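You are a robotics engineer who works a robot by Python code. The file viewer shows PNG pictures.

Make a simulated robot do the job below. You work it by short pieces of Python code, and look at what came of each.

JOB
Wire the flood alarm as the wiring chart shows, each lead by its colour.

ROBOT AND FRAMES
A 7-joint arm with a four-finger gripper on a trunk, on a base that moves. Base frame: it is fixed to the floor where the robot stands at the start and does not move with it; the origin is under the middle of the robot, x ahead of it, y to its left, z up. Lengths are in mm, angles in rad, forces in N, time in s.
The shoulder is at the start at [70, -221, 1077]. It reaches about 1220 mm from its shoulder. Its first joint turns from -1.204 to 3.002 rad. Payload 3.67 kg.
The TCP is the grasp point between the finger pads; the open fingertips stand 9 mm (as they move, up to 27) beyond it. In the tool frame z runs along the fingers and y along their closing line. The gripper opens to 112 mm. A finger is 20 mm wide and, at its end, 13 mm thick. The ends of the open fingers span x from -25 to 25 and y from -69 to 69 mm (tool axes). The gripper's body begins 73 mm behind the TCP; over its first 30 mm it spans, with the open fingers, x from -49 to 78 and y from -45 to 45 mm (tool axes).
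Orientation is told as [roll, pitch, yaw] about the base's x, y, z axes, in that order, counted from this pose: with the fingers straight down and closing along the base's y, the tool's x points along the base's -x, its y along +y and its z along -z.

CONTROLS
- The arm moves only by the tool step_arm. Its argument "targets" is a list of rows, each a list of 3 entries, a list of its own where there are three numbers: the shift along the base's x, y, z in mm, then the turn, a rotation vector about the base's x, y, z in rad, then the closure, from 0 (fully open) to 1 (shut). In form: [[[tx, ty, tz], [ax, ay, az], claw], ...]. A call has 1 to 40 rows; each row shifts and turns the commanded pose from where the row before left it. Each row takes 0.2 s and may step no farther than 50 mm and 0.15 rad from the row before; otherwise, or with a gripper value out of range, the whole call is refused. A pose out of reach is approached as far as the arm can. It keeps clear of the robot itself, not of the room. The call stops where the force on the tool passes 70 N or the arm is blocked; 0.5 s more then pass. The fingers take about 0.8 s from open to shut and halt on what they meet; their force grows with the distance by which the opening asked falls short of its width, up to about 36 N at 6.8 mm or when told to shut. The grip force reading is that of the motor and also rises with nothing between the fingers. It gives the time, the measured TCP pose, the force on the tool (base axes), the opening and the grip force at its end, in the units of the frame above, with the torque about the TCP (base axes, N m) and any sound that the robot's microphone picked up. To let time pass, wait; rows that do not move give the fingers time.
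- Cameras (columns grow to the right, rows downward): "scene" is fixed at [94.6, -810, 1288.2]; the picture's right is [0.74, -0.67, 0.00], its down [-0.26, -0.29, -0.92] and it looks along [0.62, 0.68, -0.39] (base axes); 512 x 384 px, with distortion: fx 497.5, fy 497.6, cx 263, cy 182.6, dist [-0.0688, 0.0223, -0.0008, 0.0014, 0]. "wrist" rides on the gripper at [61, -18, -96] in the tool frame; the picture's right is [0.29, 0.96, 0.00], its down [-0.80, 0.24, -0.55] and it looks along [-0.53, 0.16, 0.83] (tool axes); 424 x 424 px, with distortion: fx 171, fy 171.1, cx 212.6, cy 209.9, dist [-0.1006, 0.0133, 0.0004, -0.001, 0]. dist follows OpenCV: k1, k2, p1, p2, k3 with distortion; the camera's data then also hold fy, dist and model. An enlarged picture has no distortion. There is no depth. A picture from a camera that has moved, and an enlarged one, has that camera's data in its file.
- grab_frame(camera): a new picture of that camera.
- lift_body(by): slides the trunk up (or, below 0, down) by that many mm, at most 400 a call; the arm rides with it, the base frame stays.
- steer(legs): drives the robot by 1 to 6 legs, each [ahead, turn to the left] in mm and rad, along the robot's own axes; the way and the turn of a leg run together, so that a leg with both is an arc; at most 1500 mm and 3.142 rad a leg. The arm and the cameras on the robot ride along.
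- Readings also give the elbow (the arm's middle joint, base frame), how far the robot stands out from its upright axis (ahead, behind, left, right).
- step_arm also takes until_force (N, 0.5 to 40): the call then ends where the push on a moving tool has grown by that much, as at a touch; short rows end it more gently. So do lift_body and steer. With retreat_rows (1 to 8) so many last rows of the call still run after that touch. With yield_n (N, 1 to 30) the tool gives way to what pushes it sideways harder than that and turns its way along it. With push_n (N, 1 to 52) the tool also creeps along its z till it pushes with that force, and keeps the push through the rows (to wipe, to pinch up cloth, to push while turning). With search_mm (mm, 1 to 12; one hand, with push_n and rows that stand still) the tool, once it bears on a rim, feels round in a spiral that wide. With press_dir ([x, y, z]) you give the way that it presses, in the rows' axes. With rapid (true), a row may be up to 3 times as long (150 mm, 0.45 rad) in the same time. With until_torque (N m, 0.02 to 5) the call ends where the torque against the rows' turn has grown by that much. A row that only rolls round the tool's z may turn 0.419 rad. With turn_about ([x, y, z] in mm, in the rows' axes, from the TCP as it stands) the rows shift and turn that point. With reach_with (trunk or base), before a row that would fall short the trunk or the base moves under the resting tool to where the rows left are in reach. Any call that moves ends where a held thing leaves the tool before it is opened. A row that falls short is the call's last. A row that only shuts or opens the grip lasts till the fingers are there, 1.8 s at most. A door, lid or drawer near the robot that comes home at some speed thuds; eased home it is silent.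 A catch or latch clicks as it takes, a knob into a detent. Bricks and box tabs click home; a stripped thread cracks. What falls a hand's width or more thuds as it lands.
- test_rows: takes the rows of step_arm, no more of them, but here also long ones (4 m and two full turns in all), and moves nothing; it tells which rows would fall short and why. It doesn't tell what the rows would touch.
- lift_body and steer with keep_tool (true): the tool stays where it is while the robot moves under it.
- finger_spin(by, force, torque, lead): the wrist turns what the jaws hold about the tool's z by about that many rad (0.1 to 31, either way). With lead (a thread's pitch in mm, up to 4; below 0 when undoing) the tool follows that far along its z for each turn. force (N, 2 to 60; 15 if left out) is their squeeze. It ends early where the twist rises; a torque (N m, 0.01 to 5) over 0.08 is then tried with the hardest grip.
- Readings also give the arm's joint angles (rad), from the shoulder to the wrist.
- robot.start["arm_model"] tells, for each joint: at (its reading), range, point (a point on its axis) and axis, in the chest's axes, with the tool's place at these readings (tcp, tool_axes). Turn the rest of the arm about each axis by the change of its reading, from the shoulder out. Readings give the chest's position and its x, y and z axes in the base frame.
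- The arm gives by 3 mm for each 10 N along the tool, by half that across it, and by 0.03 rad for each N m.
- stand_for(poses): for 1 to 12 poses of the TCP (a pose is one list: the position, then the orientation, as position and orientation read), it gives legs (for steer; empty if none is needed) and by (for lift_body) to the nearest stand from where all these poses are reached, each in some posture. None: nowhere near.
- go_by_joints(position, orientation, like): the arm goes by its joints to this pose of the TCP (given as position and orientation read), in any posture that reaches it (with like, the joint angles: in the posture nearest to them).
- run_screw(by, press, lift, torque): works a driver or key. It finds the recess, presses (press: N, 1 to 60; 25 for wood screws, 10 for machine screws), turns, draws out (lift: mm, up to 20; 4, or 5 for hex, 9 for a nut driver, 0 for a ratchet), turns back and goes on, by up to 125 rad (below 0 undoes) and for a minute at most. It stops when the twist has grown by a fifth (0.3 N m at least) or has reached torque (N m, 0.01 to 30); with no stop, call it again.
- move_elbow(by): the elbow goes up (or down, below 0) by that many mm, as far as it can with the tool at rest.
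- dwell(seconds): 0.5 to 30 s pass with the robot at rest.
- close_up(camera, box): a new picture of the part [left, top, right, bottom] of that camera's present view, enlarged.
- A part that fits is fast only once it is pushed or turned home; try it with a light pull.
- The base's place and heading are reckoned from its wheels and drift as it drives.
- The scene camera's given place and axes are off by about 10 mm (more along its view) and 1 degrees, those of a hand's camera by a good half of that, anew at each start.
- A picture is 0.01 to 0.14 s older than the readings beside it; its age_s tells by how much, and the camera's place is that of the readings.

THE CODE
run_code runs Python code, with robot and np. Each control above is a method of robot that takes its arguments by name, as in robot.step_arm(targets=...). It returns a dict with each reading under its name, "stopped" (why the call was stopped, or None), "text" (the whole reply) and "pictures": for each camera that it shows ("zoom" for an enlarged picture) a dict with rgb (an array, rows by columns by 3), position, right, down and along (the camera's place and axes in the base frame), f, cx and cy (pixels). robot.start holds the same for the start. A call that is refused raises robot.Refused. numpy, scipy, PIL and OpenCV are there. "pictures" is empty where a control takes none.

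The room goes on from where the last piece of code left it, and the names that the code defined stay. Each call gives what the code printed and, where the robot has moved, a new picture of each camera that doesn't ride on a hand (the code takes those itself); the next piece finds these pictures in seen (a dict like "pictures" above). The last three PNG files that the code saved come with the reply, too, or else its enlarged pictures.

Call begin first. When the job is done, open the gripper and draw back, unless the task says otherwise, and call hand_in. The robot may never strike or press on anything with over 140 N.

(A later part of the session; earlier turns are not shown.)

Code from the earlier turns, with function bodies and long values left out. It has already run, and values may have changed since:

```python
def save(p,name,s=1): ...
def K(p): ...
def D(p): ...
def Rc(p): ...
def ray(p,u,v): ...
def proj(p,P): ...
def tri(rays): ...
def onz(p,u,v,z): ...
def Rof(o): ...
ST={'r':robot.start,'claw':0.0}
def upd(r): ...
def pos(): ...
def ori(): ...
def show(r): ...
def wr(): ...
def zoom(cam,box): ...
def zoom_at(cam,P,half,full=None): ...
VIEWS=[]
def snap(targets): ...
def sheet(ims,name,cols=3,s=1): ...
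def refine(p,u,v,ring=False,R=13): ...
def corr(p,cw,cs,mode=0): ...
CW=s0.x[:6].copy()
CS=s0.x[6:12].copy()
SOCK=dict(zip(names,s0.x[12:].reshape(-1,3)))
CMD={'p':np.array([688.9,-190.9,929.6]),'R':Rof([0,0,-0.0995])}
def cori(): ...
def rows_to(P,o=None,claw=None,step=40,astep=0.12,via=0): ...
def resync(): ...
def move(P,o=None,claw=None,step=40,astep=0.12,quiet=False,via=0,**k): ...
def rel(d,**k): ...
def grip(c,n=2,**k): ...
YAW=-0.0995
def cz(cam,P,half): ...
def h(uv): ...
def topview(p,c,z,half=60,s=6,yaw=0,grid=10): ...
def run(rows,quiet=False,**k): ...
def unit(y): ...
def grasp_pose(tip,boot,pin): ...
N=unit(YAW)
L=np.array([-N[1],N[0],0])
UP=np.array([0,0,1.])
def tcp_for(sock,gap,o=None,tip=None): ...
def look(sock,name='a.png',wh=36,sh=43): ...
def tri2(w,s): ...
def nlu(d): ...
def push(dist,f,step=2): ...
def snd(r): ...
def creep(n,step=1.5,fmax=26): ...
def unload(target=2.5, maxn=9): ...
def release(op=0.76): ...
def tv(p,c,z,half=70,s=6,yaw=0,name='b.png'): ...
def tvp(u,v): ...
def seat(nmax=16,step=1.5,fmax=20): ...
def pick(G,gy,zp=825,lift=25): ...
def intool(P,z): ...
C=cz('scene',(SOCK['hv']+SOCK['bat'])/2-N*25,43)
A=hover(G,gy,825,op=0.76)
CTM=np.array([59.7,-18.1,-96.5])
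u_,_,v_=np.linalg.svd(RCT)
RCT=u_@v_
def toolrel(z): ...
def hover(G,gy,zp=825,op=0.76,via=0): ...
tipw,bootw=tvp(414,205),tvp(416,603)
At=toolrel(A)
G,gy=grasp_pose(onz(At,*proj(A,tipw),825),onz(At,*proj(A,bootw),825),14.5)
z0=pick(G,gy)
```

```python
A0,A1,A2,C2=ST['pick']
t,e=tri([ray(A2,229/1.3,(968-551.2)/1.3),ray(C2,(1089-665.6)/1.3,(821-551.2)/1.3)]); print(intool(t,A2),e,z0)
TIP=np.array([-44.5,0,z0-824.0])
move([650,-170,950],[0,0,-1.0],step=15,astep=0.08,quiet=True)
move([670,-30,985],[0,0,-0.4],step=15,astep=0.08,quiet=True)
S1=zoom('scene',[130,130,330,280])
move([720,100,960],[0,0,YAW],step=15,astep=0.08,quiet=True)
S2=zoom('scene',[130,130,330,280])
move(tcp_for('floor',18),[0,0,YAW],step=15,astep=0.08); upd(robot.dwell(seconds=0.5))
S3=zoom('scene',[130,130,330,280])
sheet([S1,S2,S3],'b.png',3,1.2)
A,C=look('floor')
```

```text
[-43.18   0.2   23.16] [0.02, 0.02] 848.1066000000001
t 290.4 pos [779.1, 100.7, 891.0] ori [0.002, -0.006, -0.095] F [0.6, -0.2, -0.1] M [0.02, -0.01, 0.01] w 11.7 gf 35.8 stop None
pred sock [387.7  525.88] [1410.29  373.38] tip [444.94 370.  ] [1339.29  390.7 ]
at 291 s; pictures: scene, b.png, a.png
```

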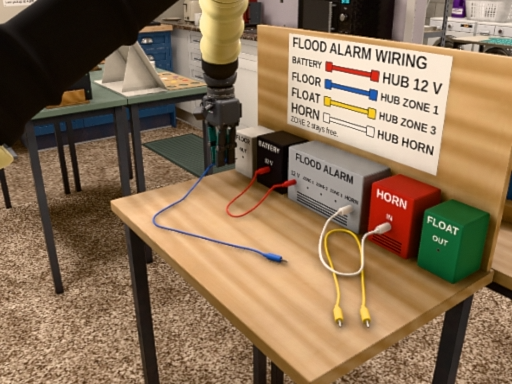

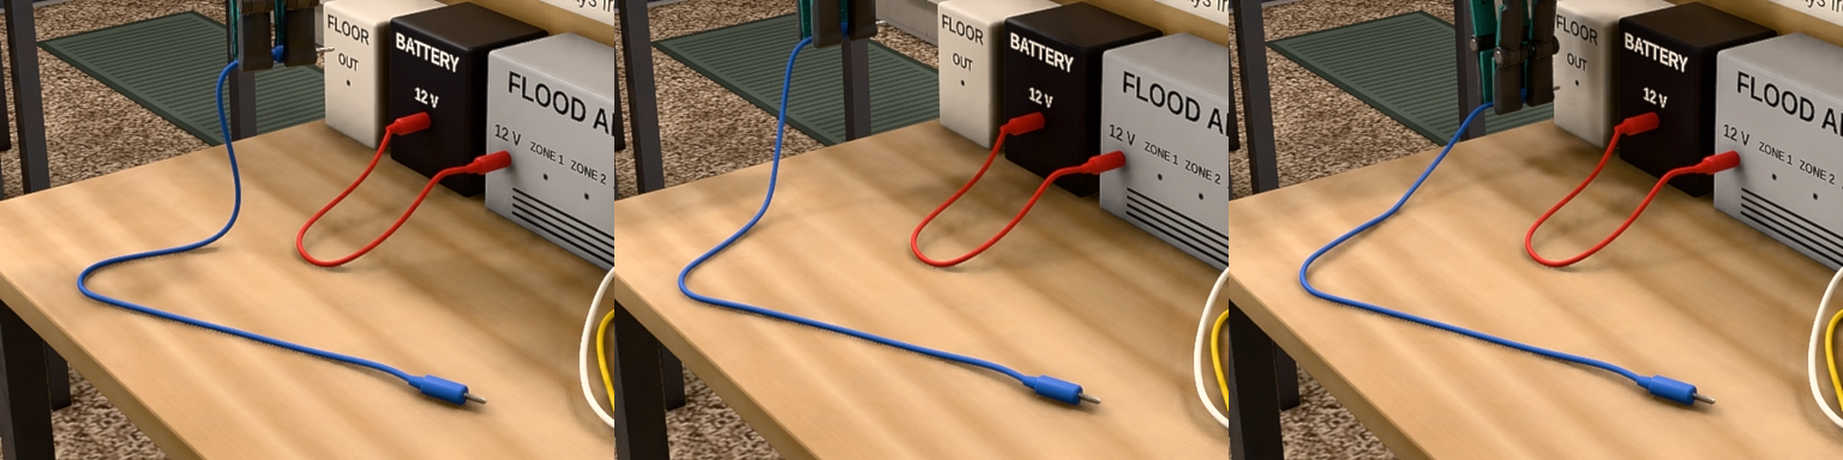

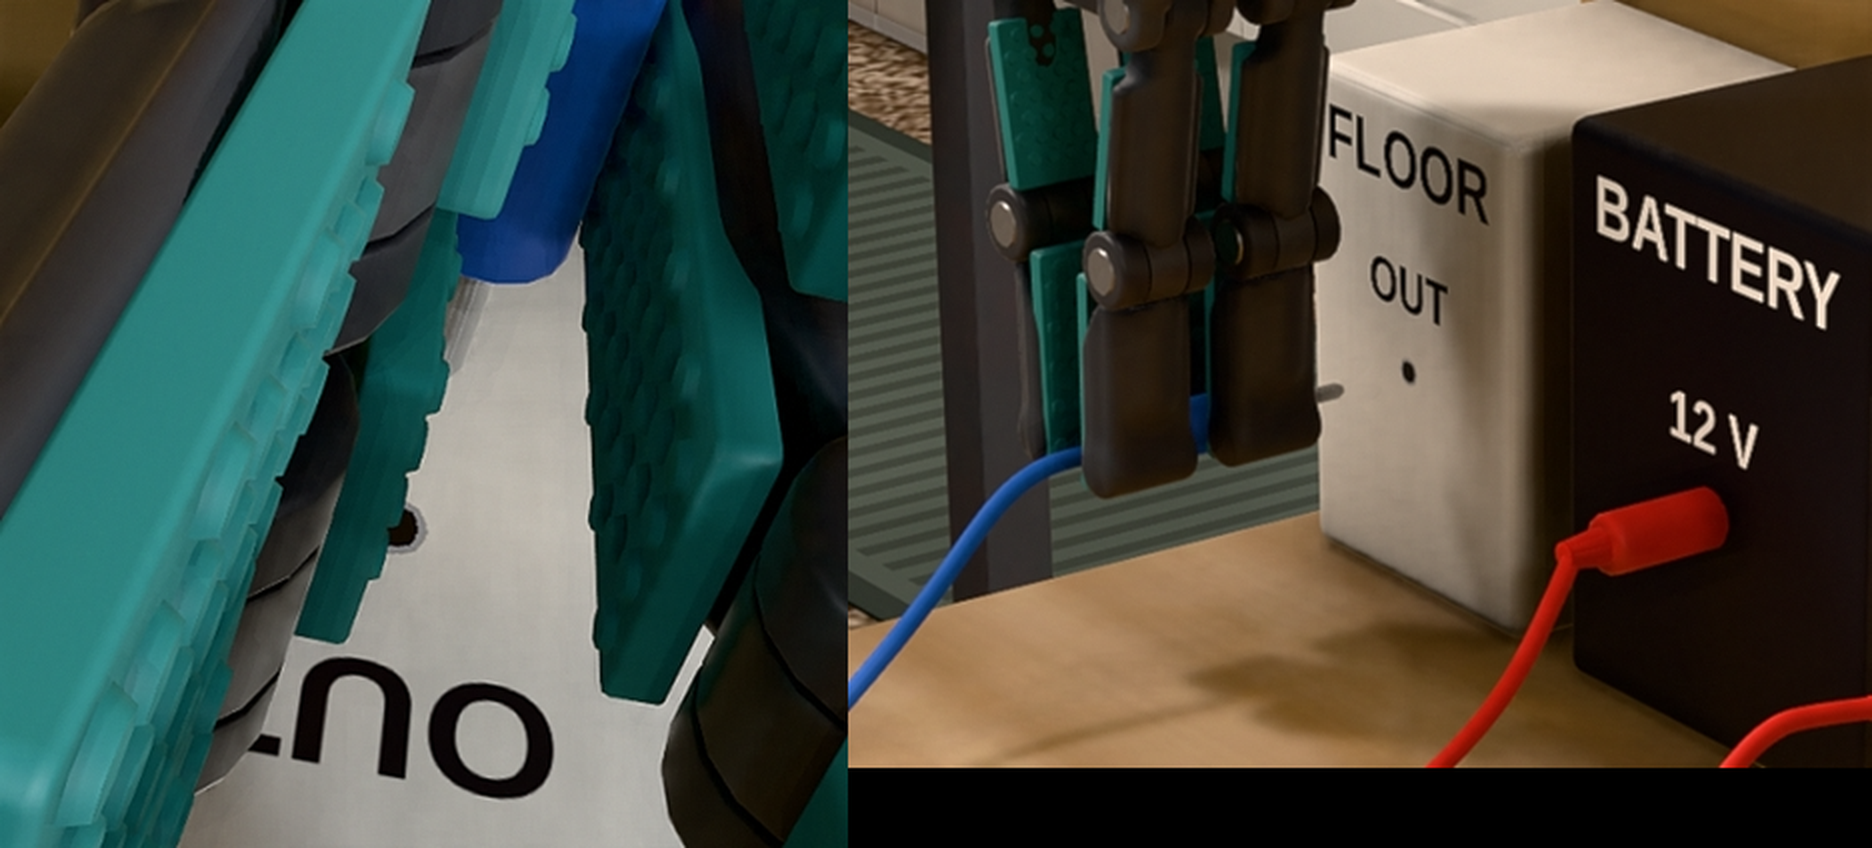

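```python
t,e1=tri2((443,368),(1343,390)); s_,e2=tri2((396,525),(1409,372)); d=nlu(s_-t); print(d,e1,e2,nlu(s_-SOCK['floor']),intool(t,A))
rel(L*np.clip(d[1],-2,2)+UP*np.clip(d[2],-1.5,1.5)*0.8+N*(d[0]-4),step=8); upd(robot.dwell(seconds=0.5))
A,C=look('floor')
```

```text
[17.49  0.85  0.05] [0.37, 0.37] [0.18, 0.18] [-0.06  0.6  -0.  ] [-44.96  -0.21  24.27]
t 291.8 pos [793.2, 100.8, 891.7] ori [0.002, -0.006, -0.095] F [-0.3, 0.0, 0.2] M [-0.01, 0.02, 0.01] w 11.7 gf 35.7 stop None
pred sock [376.82 534.59] [1410.29  373.38] tip [403.58 500.8 ] [1390.46  374.48]
at 292 s; pictures: scene, a.png
```

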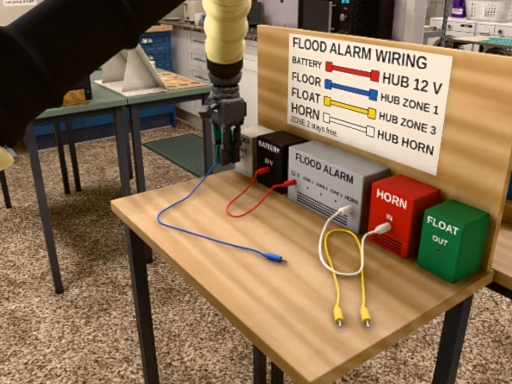

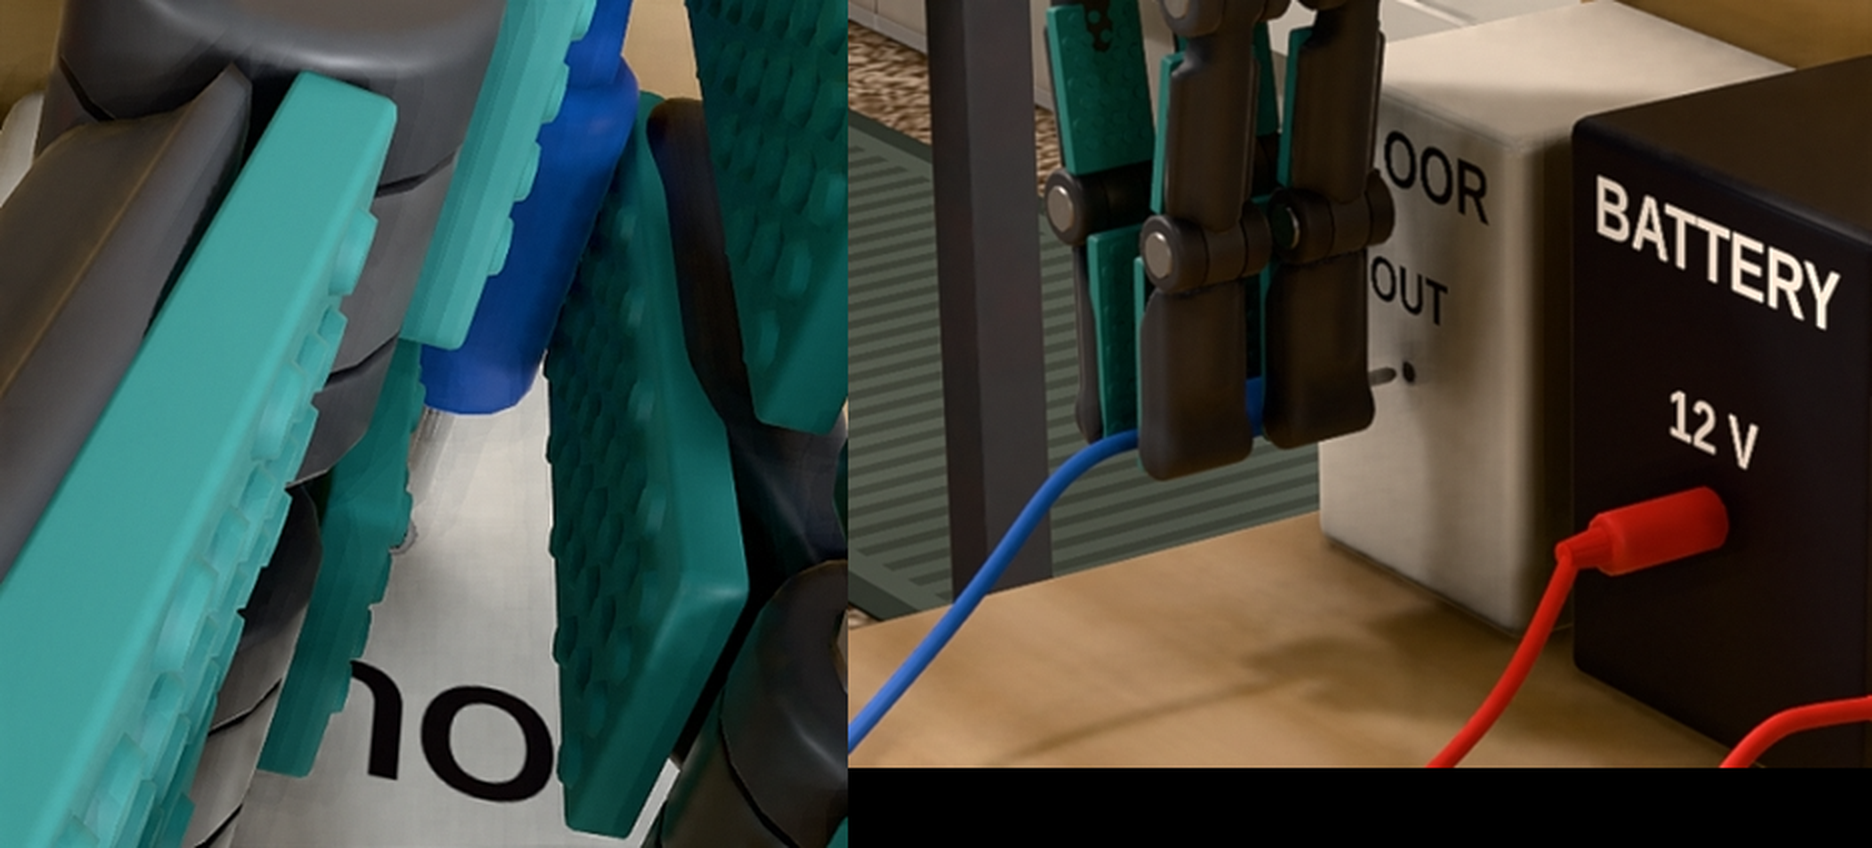

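```python
rel(L*-0.7,quiet=True)
P0=CMD['p'].copy()
heard=seat(20,fmax=14)
A,C=look('floor')
```

```text
0 cmd 1.5 went [ 1.99  1.05 -0.86] F [-0.55  0.45 -0.7 ] M [-0.02, -0.01, 0.0] w 11.7 None []
1 cmd 3.0 went [ 2.44  0.49 -0.16] F [-0.25  0.48 -0.3 ] M [0.03, 0.01, -0.02] w 11.7 None []
2 cmd 4.5 went [ 5.76 -0.49 -0.96] F [-0.96  0.51 -0.2 ] M [0.0, 0.06, -0.03] w 11.7 None []
3 cmd 6.0 went [ 7.18 -0.65 -0.06] F [ 0.1  -3.01  0.5 ] M [-0.11, 0.02, -0.14] w 11.7 None []
4 cmd 7.5 went [ 7.64 -1.2  -0.36] F [-2.55 -1.66 -0.2 ] M [-0.01, 0.06, -0.08] w 11.7 None []
5 cmd 9.0 went [ 8.02 -0.97 -0.36] F [-4.48 -3.46  1.  ] M [-0.1, 0.04, -0.13] w 11.7 None []
6 cmd 10.5 went [ 9.95 -0.17 -0.26] F [-2.82 -2.99  2.8 ] M [-0.11, -0.02, -0.17] w 11.7 None []
7 cmd 12.0 went [10.29  0.37 -0.96] F [-3.88 -3.4   3.2 ] M [-0.09, -0.08, -0.1] w 11.7 None []
8 cmd 13.5 went [11.85 -0.08  0.84] F [-4.71 -4.19  3.4 ] M [-0.07, -0.02, -0.13] w 11.7 None []
9 cmd 15.0 went [12.1   0.45 -0.06] F [-6.59 -2.47  3.1 ] M [-0.08, 0.04, -0.08] w 11.7 None []
10 cmd 16.5 went [12.17 -1.35  0.34] F [-10.01  -3.41   4.3 ] M [-0.03, 0.08, -0.15] w 11.7 None []
11 cmd 18.0 went [13.36 -0.13 -0.46] F [-9.36 -3.85  2.4 ] M [-0.05, 0.07, -0.13] w 11.7 None []
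12 cmd 19.5 went [15.5   0.59  0.64] F [-9.29 -3.54  2.6 ] M [-0.08, 0.09, -0.11] w 11.7 None ['heard: snap']
13 cmd 21.0 went [18.02  0.54  1.04] F [-10.79  -5.7    3.1 ] M [-0.09, 0.12, -0.2] w 11.7 None []
14 cmd 22.5 went [18.11  0.64  1.14] F [-15.5   -6.77   3.7 ] M [-0.11, 0.21, -0.21] w 11.7 None []
15 cmd 24.0 went [18.12  0.55  1.24] F [-16.71  -6.79   3.4 ] M [-0.06, 0.24, -0.16] w 11.7 None []
pred sock [381.41 542.13] [1410.29  373.38] tip [320.02 743.16] [1485.04  350.42]
at 307 s; pictures: scene, a.png
```

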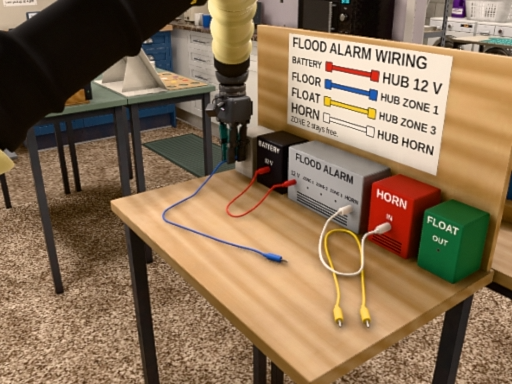

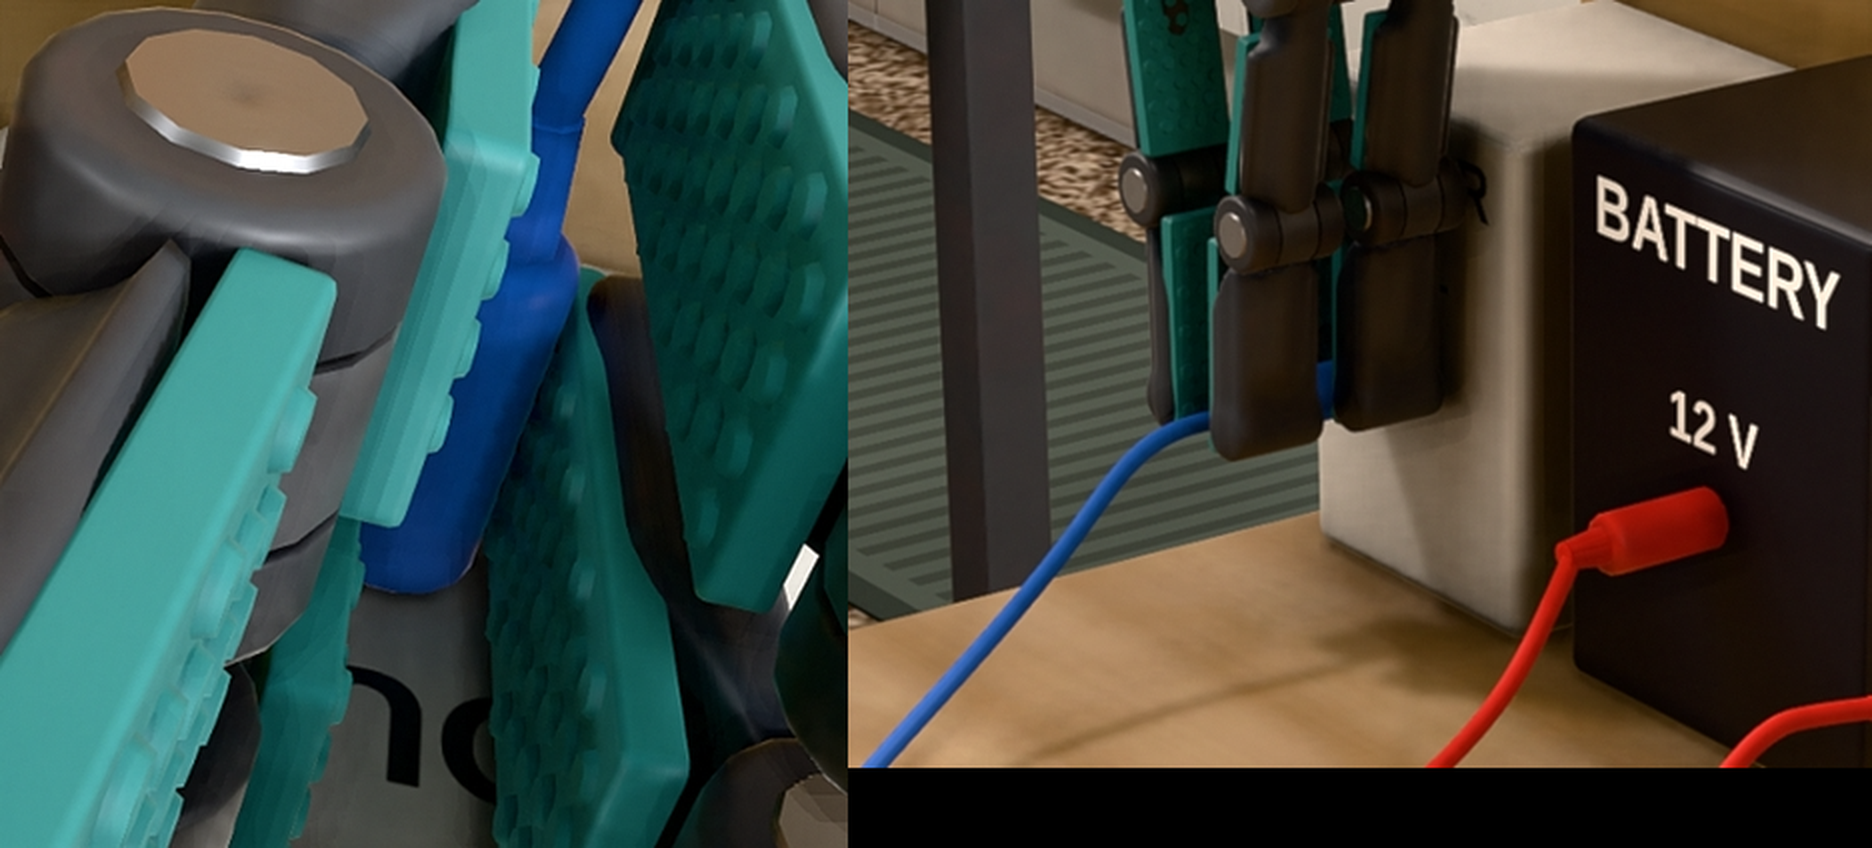

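```python
unload(); release(0.78)
move([620,-200,940],[0,0,-1.0],quiet=True)
G,gy=grasp_pose((625.4,-279.6),(609.4,-232.2),14); print(G,gy)
A=hover(G,gy,825,op=0.76)
C=cz('scene',(SOCK['floor']+SOCK['bat'])/2-N*25,43); save(C,'a.png',1.6)
```

```text
back cmd 21.5 went [18.03  0.44  1.04] F [-9.3  -3.44  2.7 ] []
  back cmd 19.0 went [18.04  0.34  0.94] F [-5.36 -2.65  2.7 ] []
  back cmd 17.1 went [17.93  0.43  0.84] F [-0.96 -4.52  1.2 ] []
  back cmd 16.2 went [17.83  0.42  0.74] F [ 2.86 -2.43  0.1 ] []
t 311.9 pos [810.0, 99.5, 890.6] ori [-0.001, -0.004, -0.099] F [0.0, 0.1, 0.6] M [0.0, 0.03, -0.02] w 24.3 gf 0.0 stop None
t 313.8 pos [805.7, 97.6, 927.1] ori [-0.001, -0.006, -0.099] F [-0.1, -0.1, -0.1] M [0.0, 0.01, 0.0] w 24.3 gf 0.0 stop None
t 314.7 pos [765.7, 103.4, 947.2] ori [0.0, -0.008, -0.1] F [-0.3, 1.0, 0.2] M [0.0, 0.02, -0.01] w 24.3 gf 0.0 stop None
[ 611.33 -237.91    0.  ] -1.2452531230736057
t 319.5 pos [609.8, -236.5, 874.9] ori [-0.003, 0.003, -1.246] F [-0.4, 0.9, -0.3] M [-0.03, -0.02, 0.02] w 27.0 gf 0.0 stop None
at 320 s; pictures: scene, b.png, a.png
```

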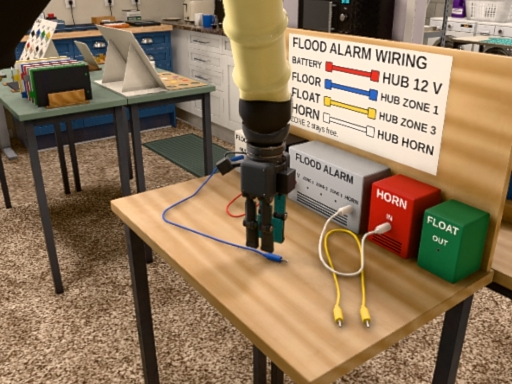

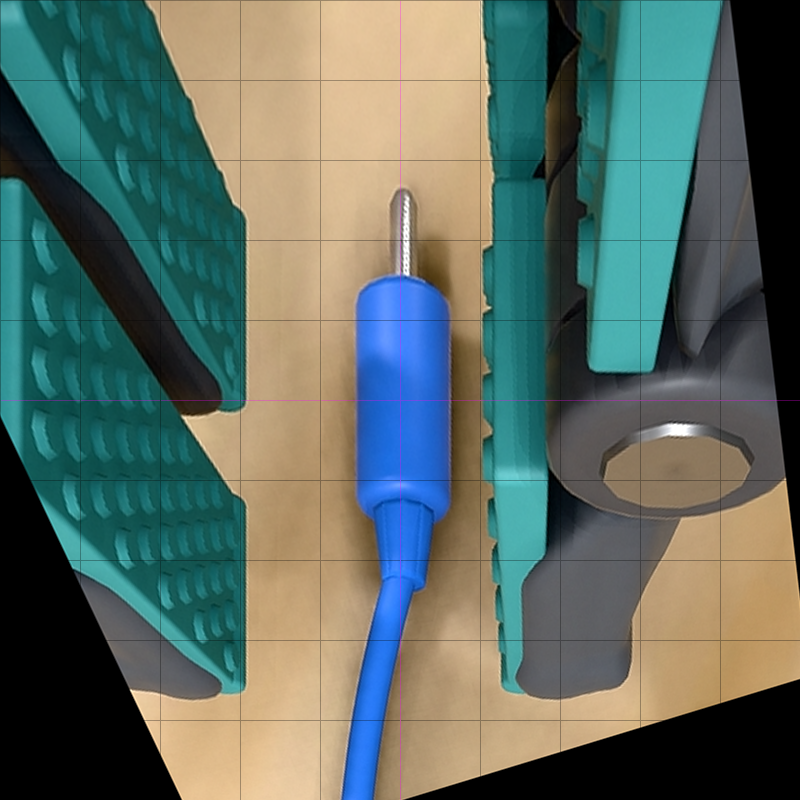

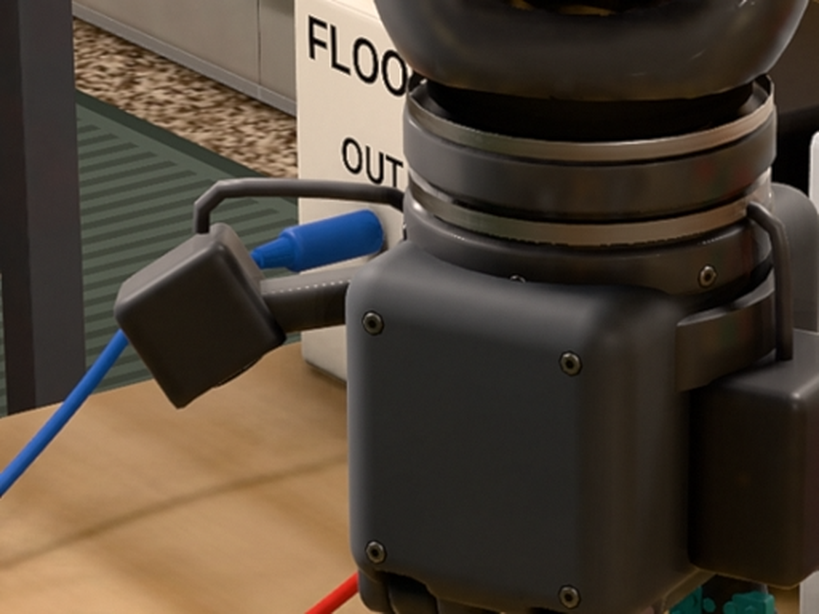

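```python
G,gy=grasp_pose(tvp(403,187),tvp(404,586),15); print(G,gy)
z0=pick(G,gy)
if z0 and 10<ST['r']['grip_width']<14:
    TIP=np.array([-45,0,z0-824.0])
    move([660,-200,900],[0,0,-0.7],step=15,astep=0.08,quiet=True)
    move([720,-150,897],[0,0,YAW],step=15,astep=0.08,quiet=True)
    move(tcp_for('z1',18),[0,0,YAW],step=15,astep=0.08); upd(robot.dwell(seconds=0.5))
    A,C=look('z1','b.png')
```

```text
[ 610.93 -239.18    0.  ] -1.2427468626570153
t 323.2 pos [613.3, -239.9, 847.5] ori [0.002, 0.003, -1.238] F [0.5, 0.6, 0.8] M [0.0, 0.01, -0.02] w 23.5 gf 0.0 stop stopped in row 8: the force on the tool changed by as much as was asked; the commanded pose now lies on the row's line, as far along as the tool got
touch z 847.5
t 325.4 pos [611.1, -239.6, 847.8] ori [0.0, 0.003, -1.238] F [-0.3, 0.1, 0.2] M [0.0, -0.02, -0.02] w 12.0 gf 35.8 stop None
t 326.5 pos [611.6, -240.4, 872.6] ori [0.0, 0.005, -1.238] F [-0.5, 0.4, -0.4] M [-0.02, -0.04, 0.03] w 12.0 gf 35.8 stop None
t 331.7 pos [751.6, -141.6, 892.4] ori [0.001, 0.003, -0.101] F [0.3, -0.1, -0.2] M [0.01, 0.03, -0.01] w 12.0 gf 35.7 stop None
pred sock [394.4 523.4] [1414.6   368.82] tip [451.2  361.91] [1337.09  393.86]
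at 332 s; pictures: scene, a.png, b.png
```

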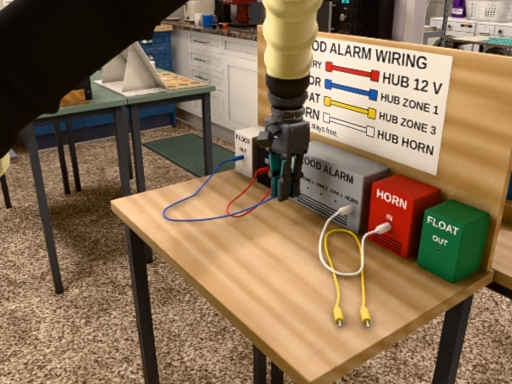

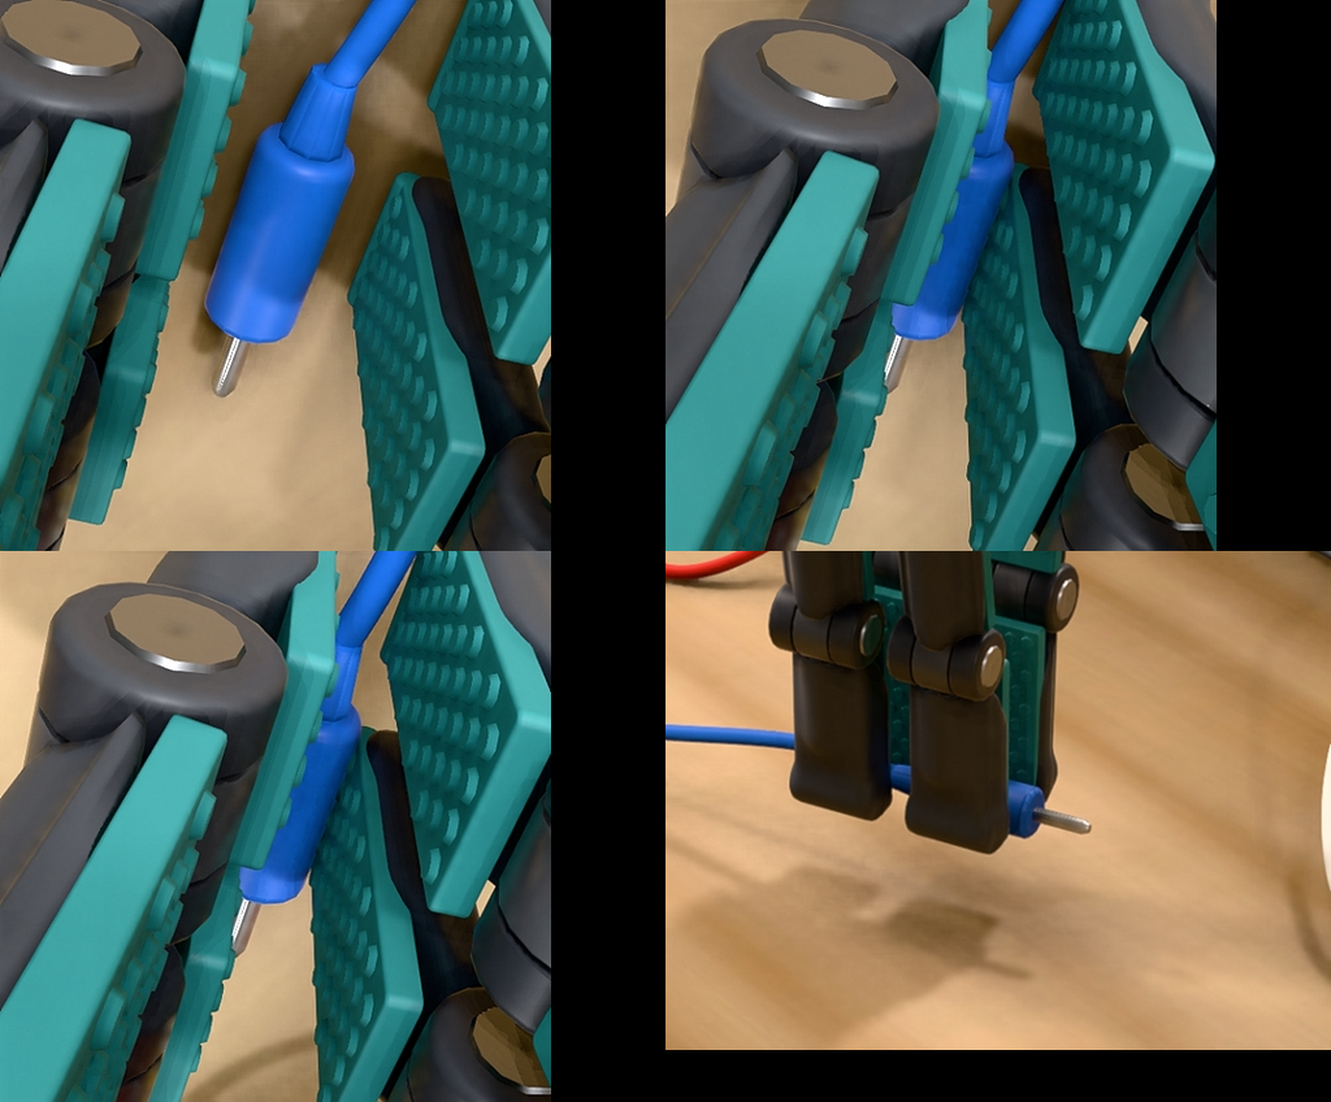

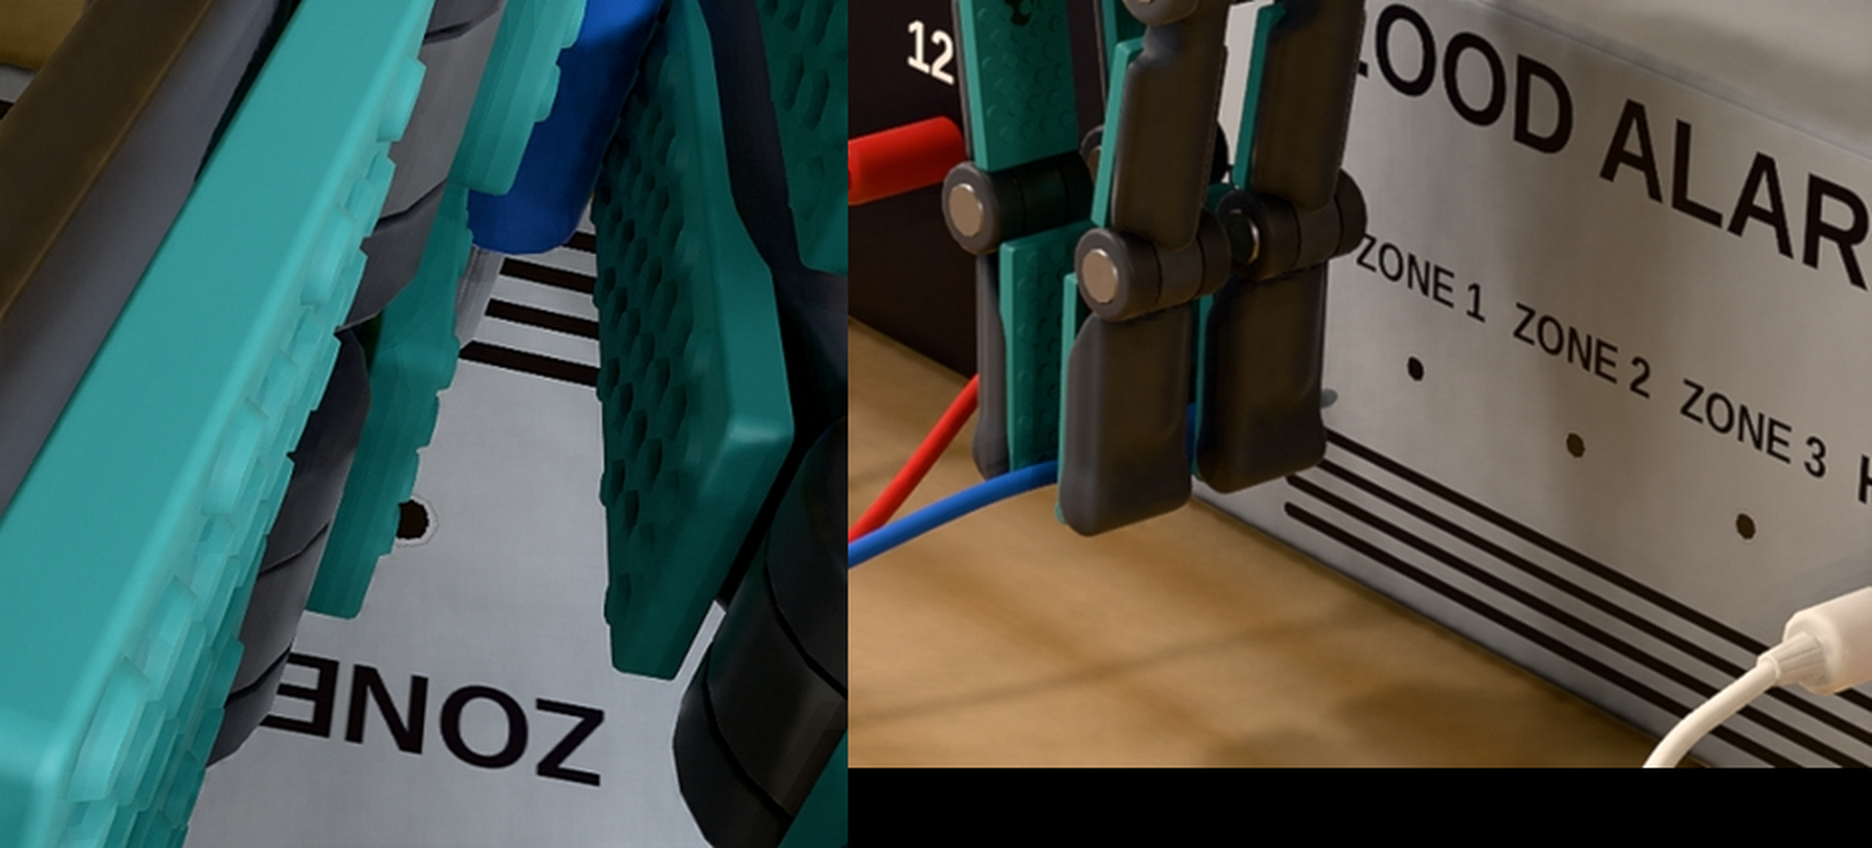

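```python
t,e1=tri2((454,341),(1337,396)); s_,e2=tri2((406,521),(1415,368)); d=nlu(s_-t); print(d,e1,e2,nlu(s_-SOCK['z1']),intool(t,A))
rel(L*(np.clip(d[1],-2,2)-0.8)+UP*np.clip(d[2],-1.5,1.5)*0.8+N*(d[0]-4),step=8); upd(robot.dwell(seconds=0.5))
A,C=look('z1')
```

```text
[19.86  1.27 -0.06] [0.6, 0.6] [0.34, 0.34] [ 0.6   0.89 -0.57] [-44.07  -0.37  24.63]
t 332.9 pos [768.9, -143.2, 892.6] ori [0.0, 0.001, -0.104] F [0.4, 0.3, -0.2] M [-0.01, 0.01, -0.02] w 12.0 gf 35.6 stop None
pred sock [387.11 525.3 ] [1414.6   368.82] tip [398.48 504.85] [1404.07  371.49]
at 333 s; pictures: scene, a.png
```

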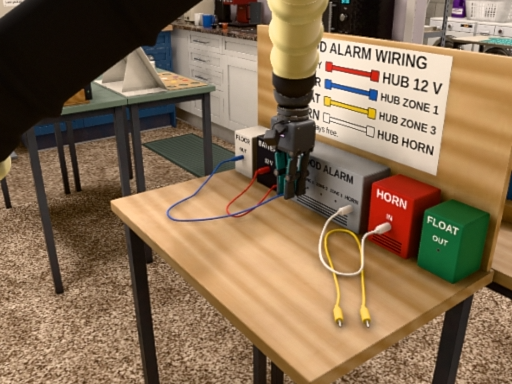

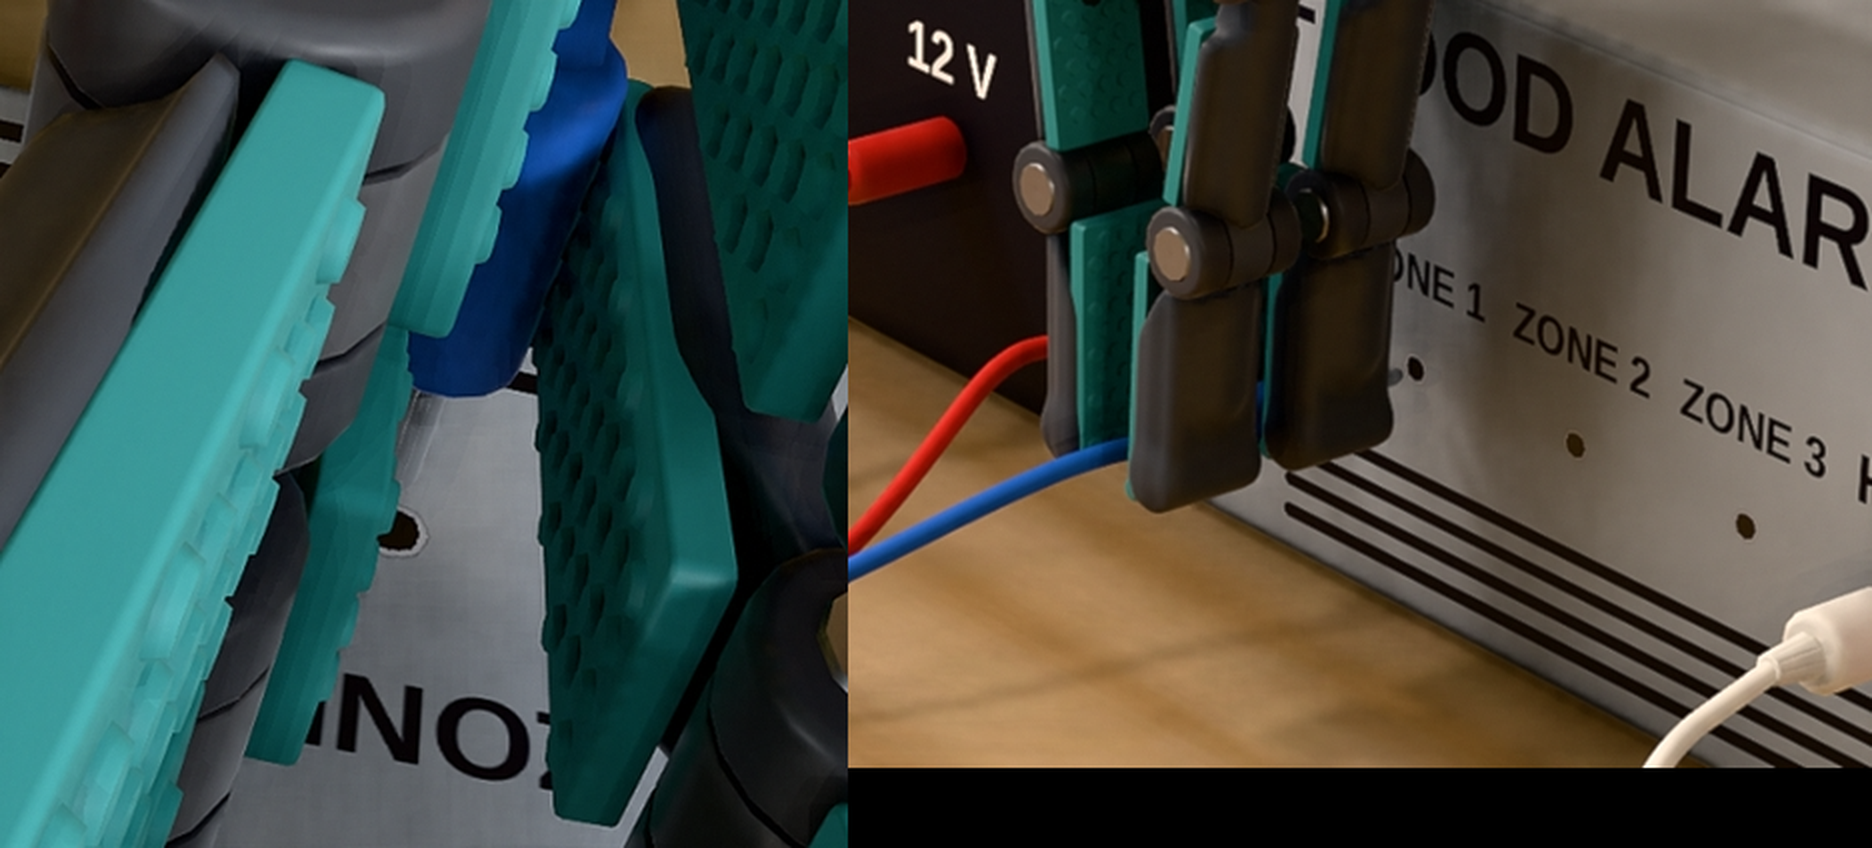

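```python
rel(L*0.9,quiet=True)
P0=CMD['p'].copy()
heard=seat(20,fmax=14)
A,C=look('z1')
```

```text
0 cmd 1.5 went [2.24 0.32 0.44] F [-0.06  0.6   0.3 ] M [-0.03, -0.01, 0.0] w 12.0 None []
1 cmd 3.0 went [2.36 1.14 0.04] F [ 0.52 -0.15  0.  ] M [0.03, 0.01, -0.01] w 12.0 None []
2 cmd 4.5 went [3.87 0.08 1.34] F [ 0.18  0.22 -1.1 ] M [-0.01, 0.01, -0.03] w 12.0 None []
3 cmd 6.0 went [4.8  0.78 0.64] F [-0.95 -0.6   0.  ] M [0.01, 0.05, -0.03] w 12.0 None []
4 cmd 7.5 went [ 7.77 -0.74 -1.06] F [-1.64  0.34 -2.9 ] M [-0.04, 0.1, -0.02] w 12.0 None []
5 cmd 9.0 went [ 7.81 -0.13 -0.86] F [-1.74 -0.68 -2.1 ] M [-0.02, 0.13, -0.1] w 12.0 None []
6 cmd 10.5 went [ 9.42  0.84 -1.16] F [-3.45 -0.65 -4.  ] M [0.05, 0.21, -0.03] w 12.0 None []
7 cmd 12.0 went [11.76  0.57 -1.56] F [-3.66 -1.57 -4.  ] M [-0.06, 0.24, -0.09] w 12.0 None []
8 cmd 13.5 went [12.14  0.81  0.94] F [-3.49 -2.26 -3.6 ] M [-0.01, 0.24, -0.06] w 12.0 None []
9 cmd 15.0 went [12.23 -0.09 -0.26] F [-4.89 -2.4  -3.2 ] M [-0.03, 0.24, -0.07] w 12.0 None []
10 cmd 16.5 went [14.11  0.2  -0.66] F [-8.59 -2.57 -1.9 ] M [-0.04, 0.32, -0.15] w 12.0 None []
11 cmd 18.0 went [14.61  0.25 -0.66] F [-9.67 -4.78 -0.4 ] M [-0.03, 0.25, -0.14] w 12.0 None []
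12 cmd 19.5 went [16.39  0.53 -1.06] F [-7.99 -1.5  -2.4 ] M [-0.01, 0.3, -0.07] w 12.0 None []
13 cmd 21.0 went [18.57  0.84  0.24] F [-9.31 -1.33 -2.6 ] M [-0.04, 0.28, -0.08] w 12.0 None ['heard: snap']
14 cmd 22.5 went [19.11  1.4   0.14] F [-13.96  -2.1   -2.1 ] M [-0.05, 0.37, -0.04] w 12.0 None []
15 cmd 24.0 went [19.09  1.6   0.14] F [-16.96  -5.31  -0.4 ] M [-0.06, 0.36, -0.14] w 12.0 None []
pred sock [375.72 557.34] [1414.6   368.82] tip [314.93 781.02] [1501.11  336.52]
at 348 s; pictures: scene, a.png
```

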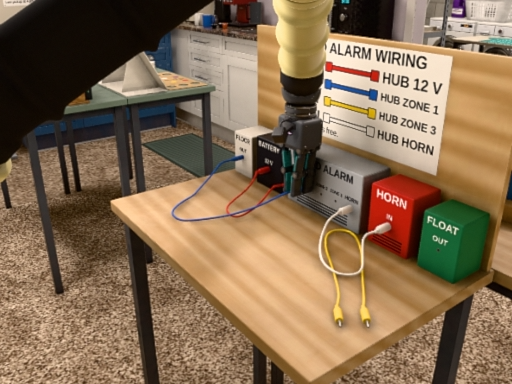

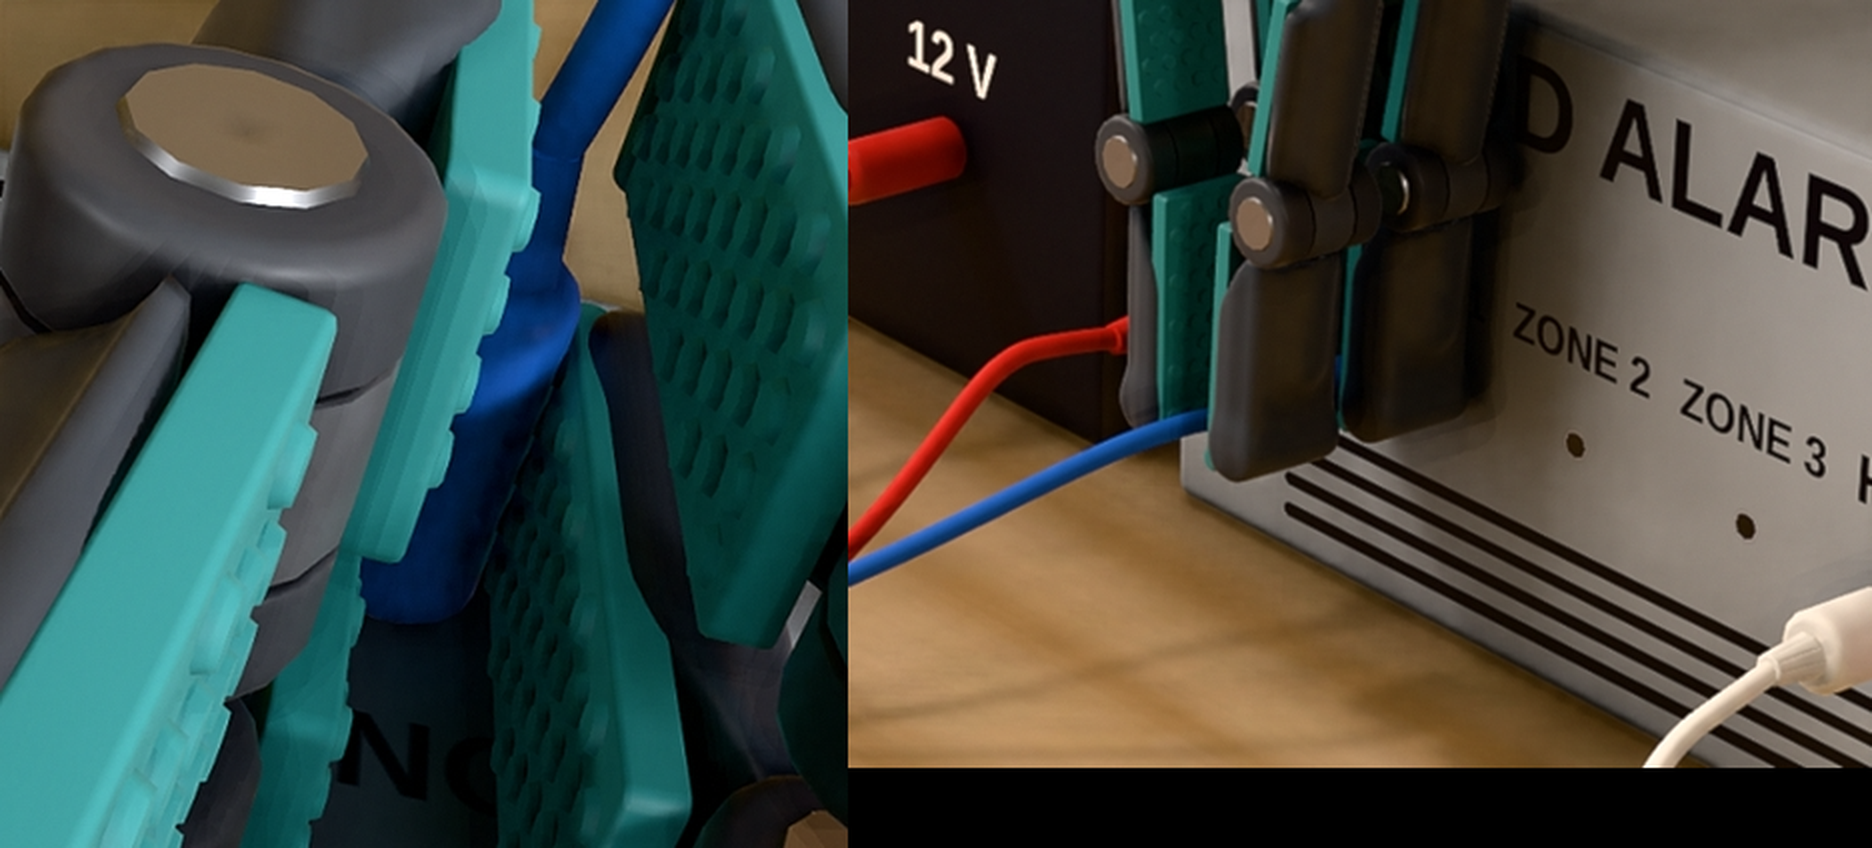

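```python
unload(); release(0.79)
move([660,-370,1040],[0,0,YAW],claw=0.2); upd(robot.dwell(seconds=0.5))
A=cz('wrist',[660,-370,825],110); tv(A,[660,-370],823,180,2.5,0,'a.png')
C=cz('scene',SOCK['hv']-N*25,60); save(C,'c.png',1.6)
print(ST['r']['joint angles'])
for y in (-2.3,3.9): print(robot.test_rows(targets=[[[-60,-60,-160],[0,0,y],0.3]])['text'])
```

```text
back cmd 21.5 went [19.    1.49  0.04] F [-11.11  -2.42  -1.8 ] []
  back cmd 19.0 went [18.9   1.48 -0.16] F [-4.29 -1.33 -1.6 ] []
  back cmd 17.3 went [18.8   1.47 -0.36] F [ 3.74 -3.24 -1.2 ] []
t 352.4 pos [785.2, -144.0, 892.2] ori [-0.002, 0.001, -0.107] F [0.9, -0.6, 0.1] M [0.03, 0.0, 0.0] w 23.6 gf 0.1 stop None
t 354.1 pos [783.0, -141.6, 930.5] ori [0.0, 0.001, -0.107] F [0.1, 0.2, 0.6] M [0.0, 0.01, 0.0] w 23.6 gf 0.1 stop None
t 355.0 pos [744.4, -139.6, 951.2] ori [0.0, -0.001, -0.107] F [-1.0, 0.6, -0.1] M [0.03, 0.05, -0.03] w 23.6 gf 0.2 stop None
t 356.8 pos [660.9, -368.3, 1038.1] ori [0.006, -0.004, -0.094] F [-0.3, -0.4, 0.0] M [-0.02, 0.03, 0.0] w 88.9 gf 0.0 stop None
[2.704, 0.819, 0.417, 1.92, -0.963, -1.236, 0.665]
every row is in reach
would fall short: row 1 (row 1: joint 7 at its end (1 is at the shoulder); short by 3.0 mm and 0.07 rad; another posture of the arm reaches the last pose; with reach_with the robot looks for a place from which the rows are in reach)
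at 357 s; pictures: scene, a.png, c.png
```

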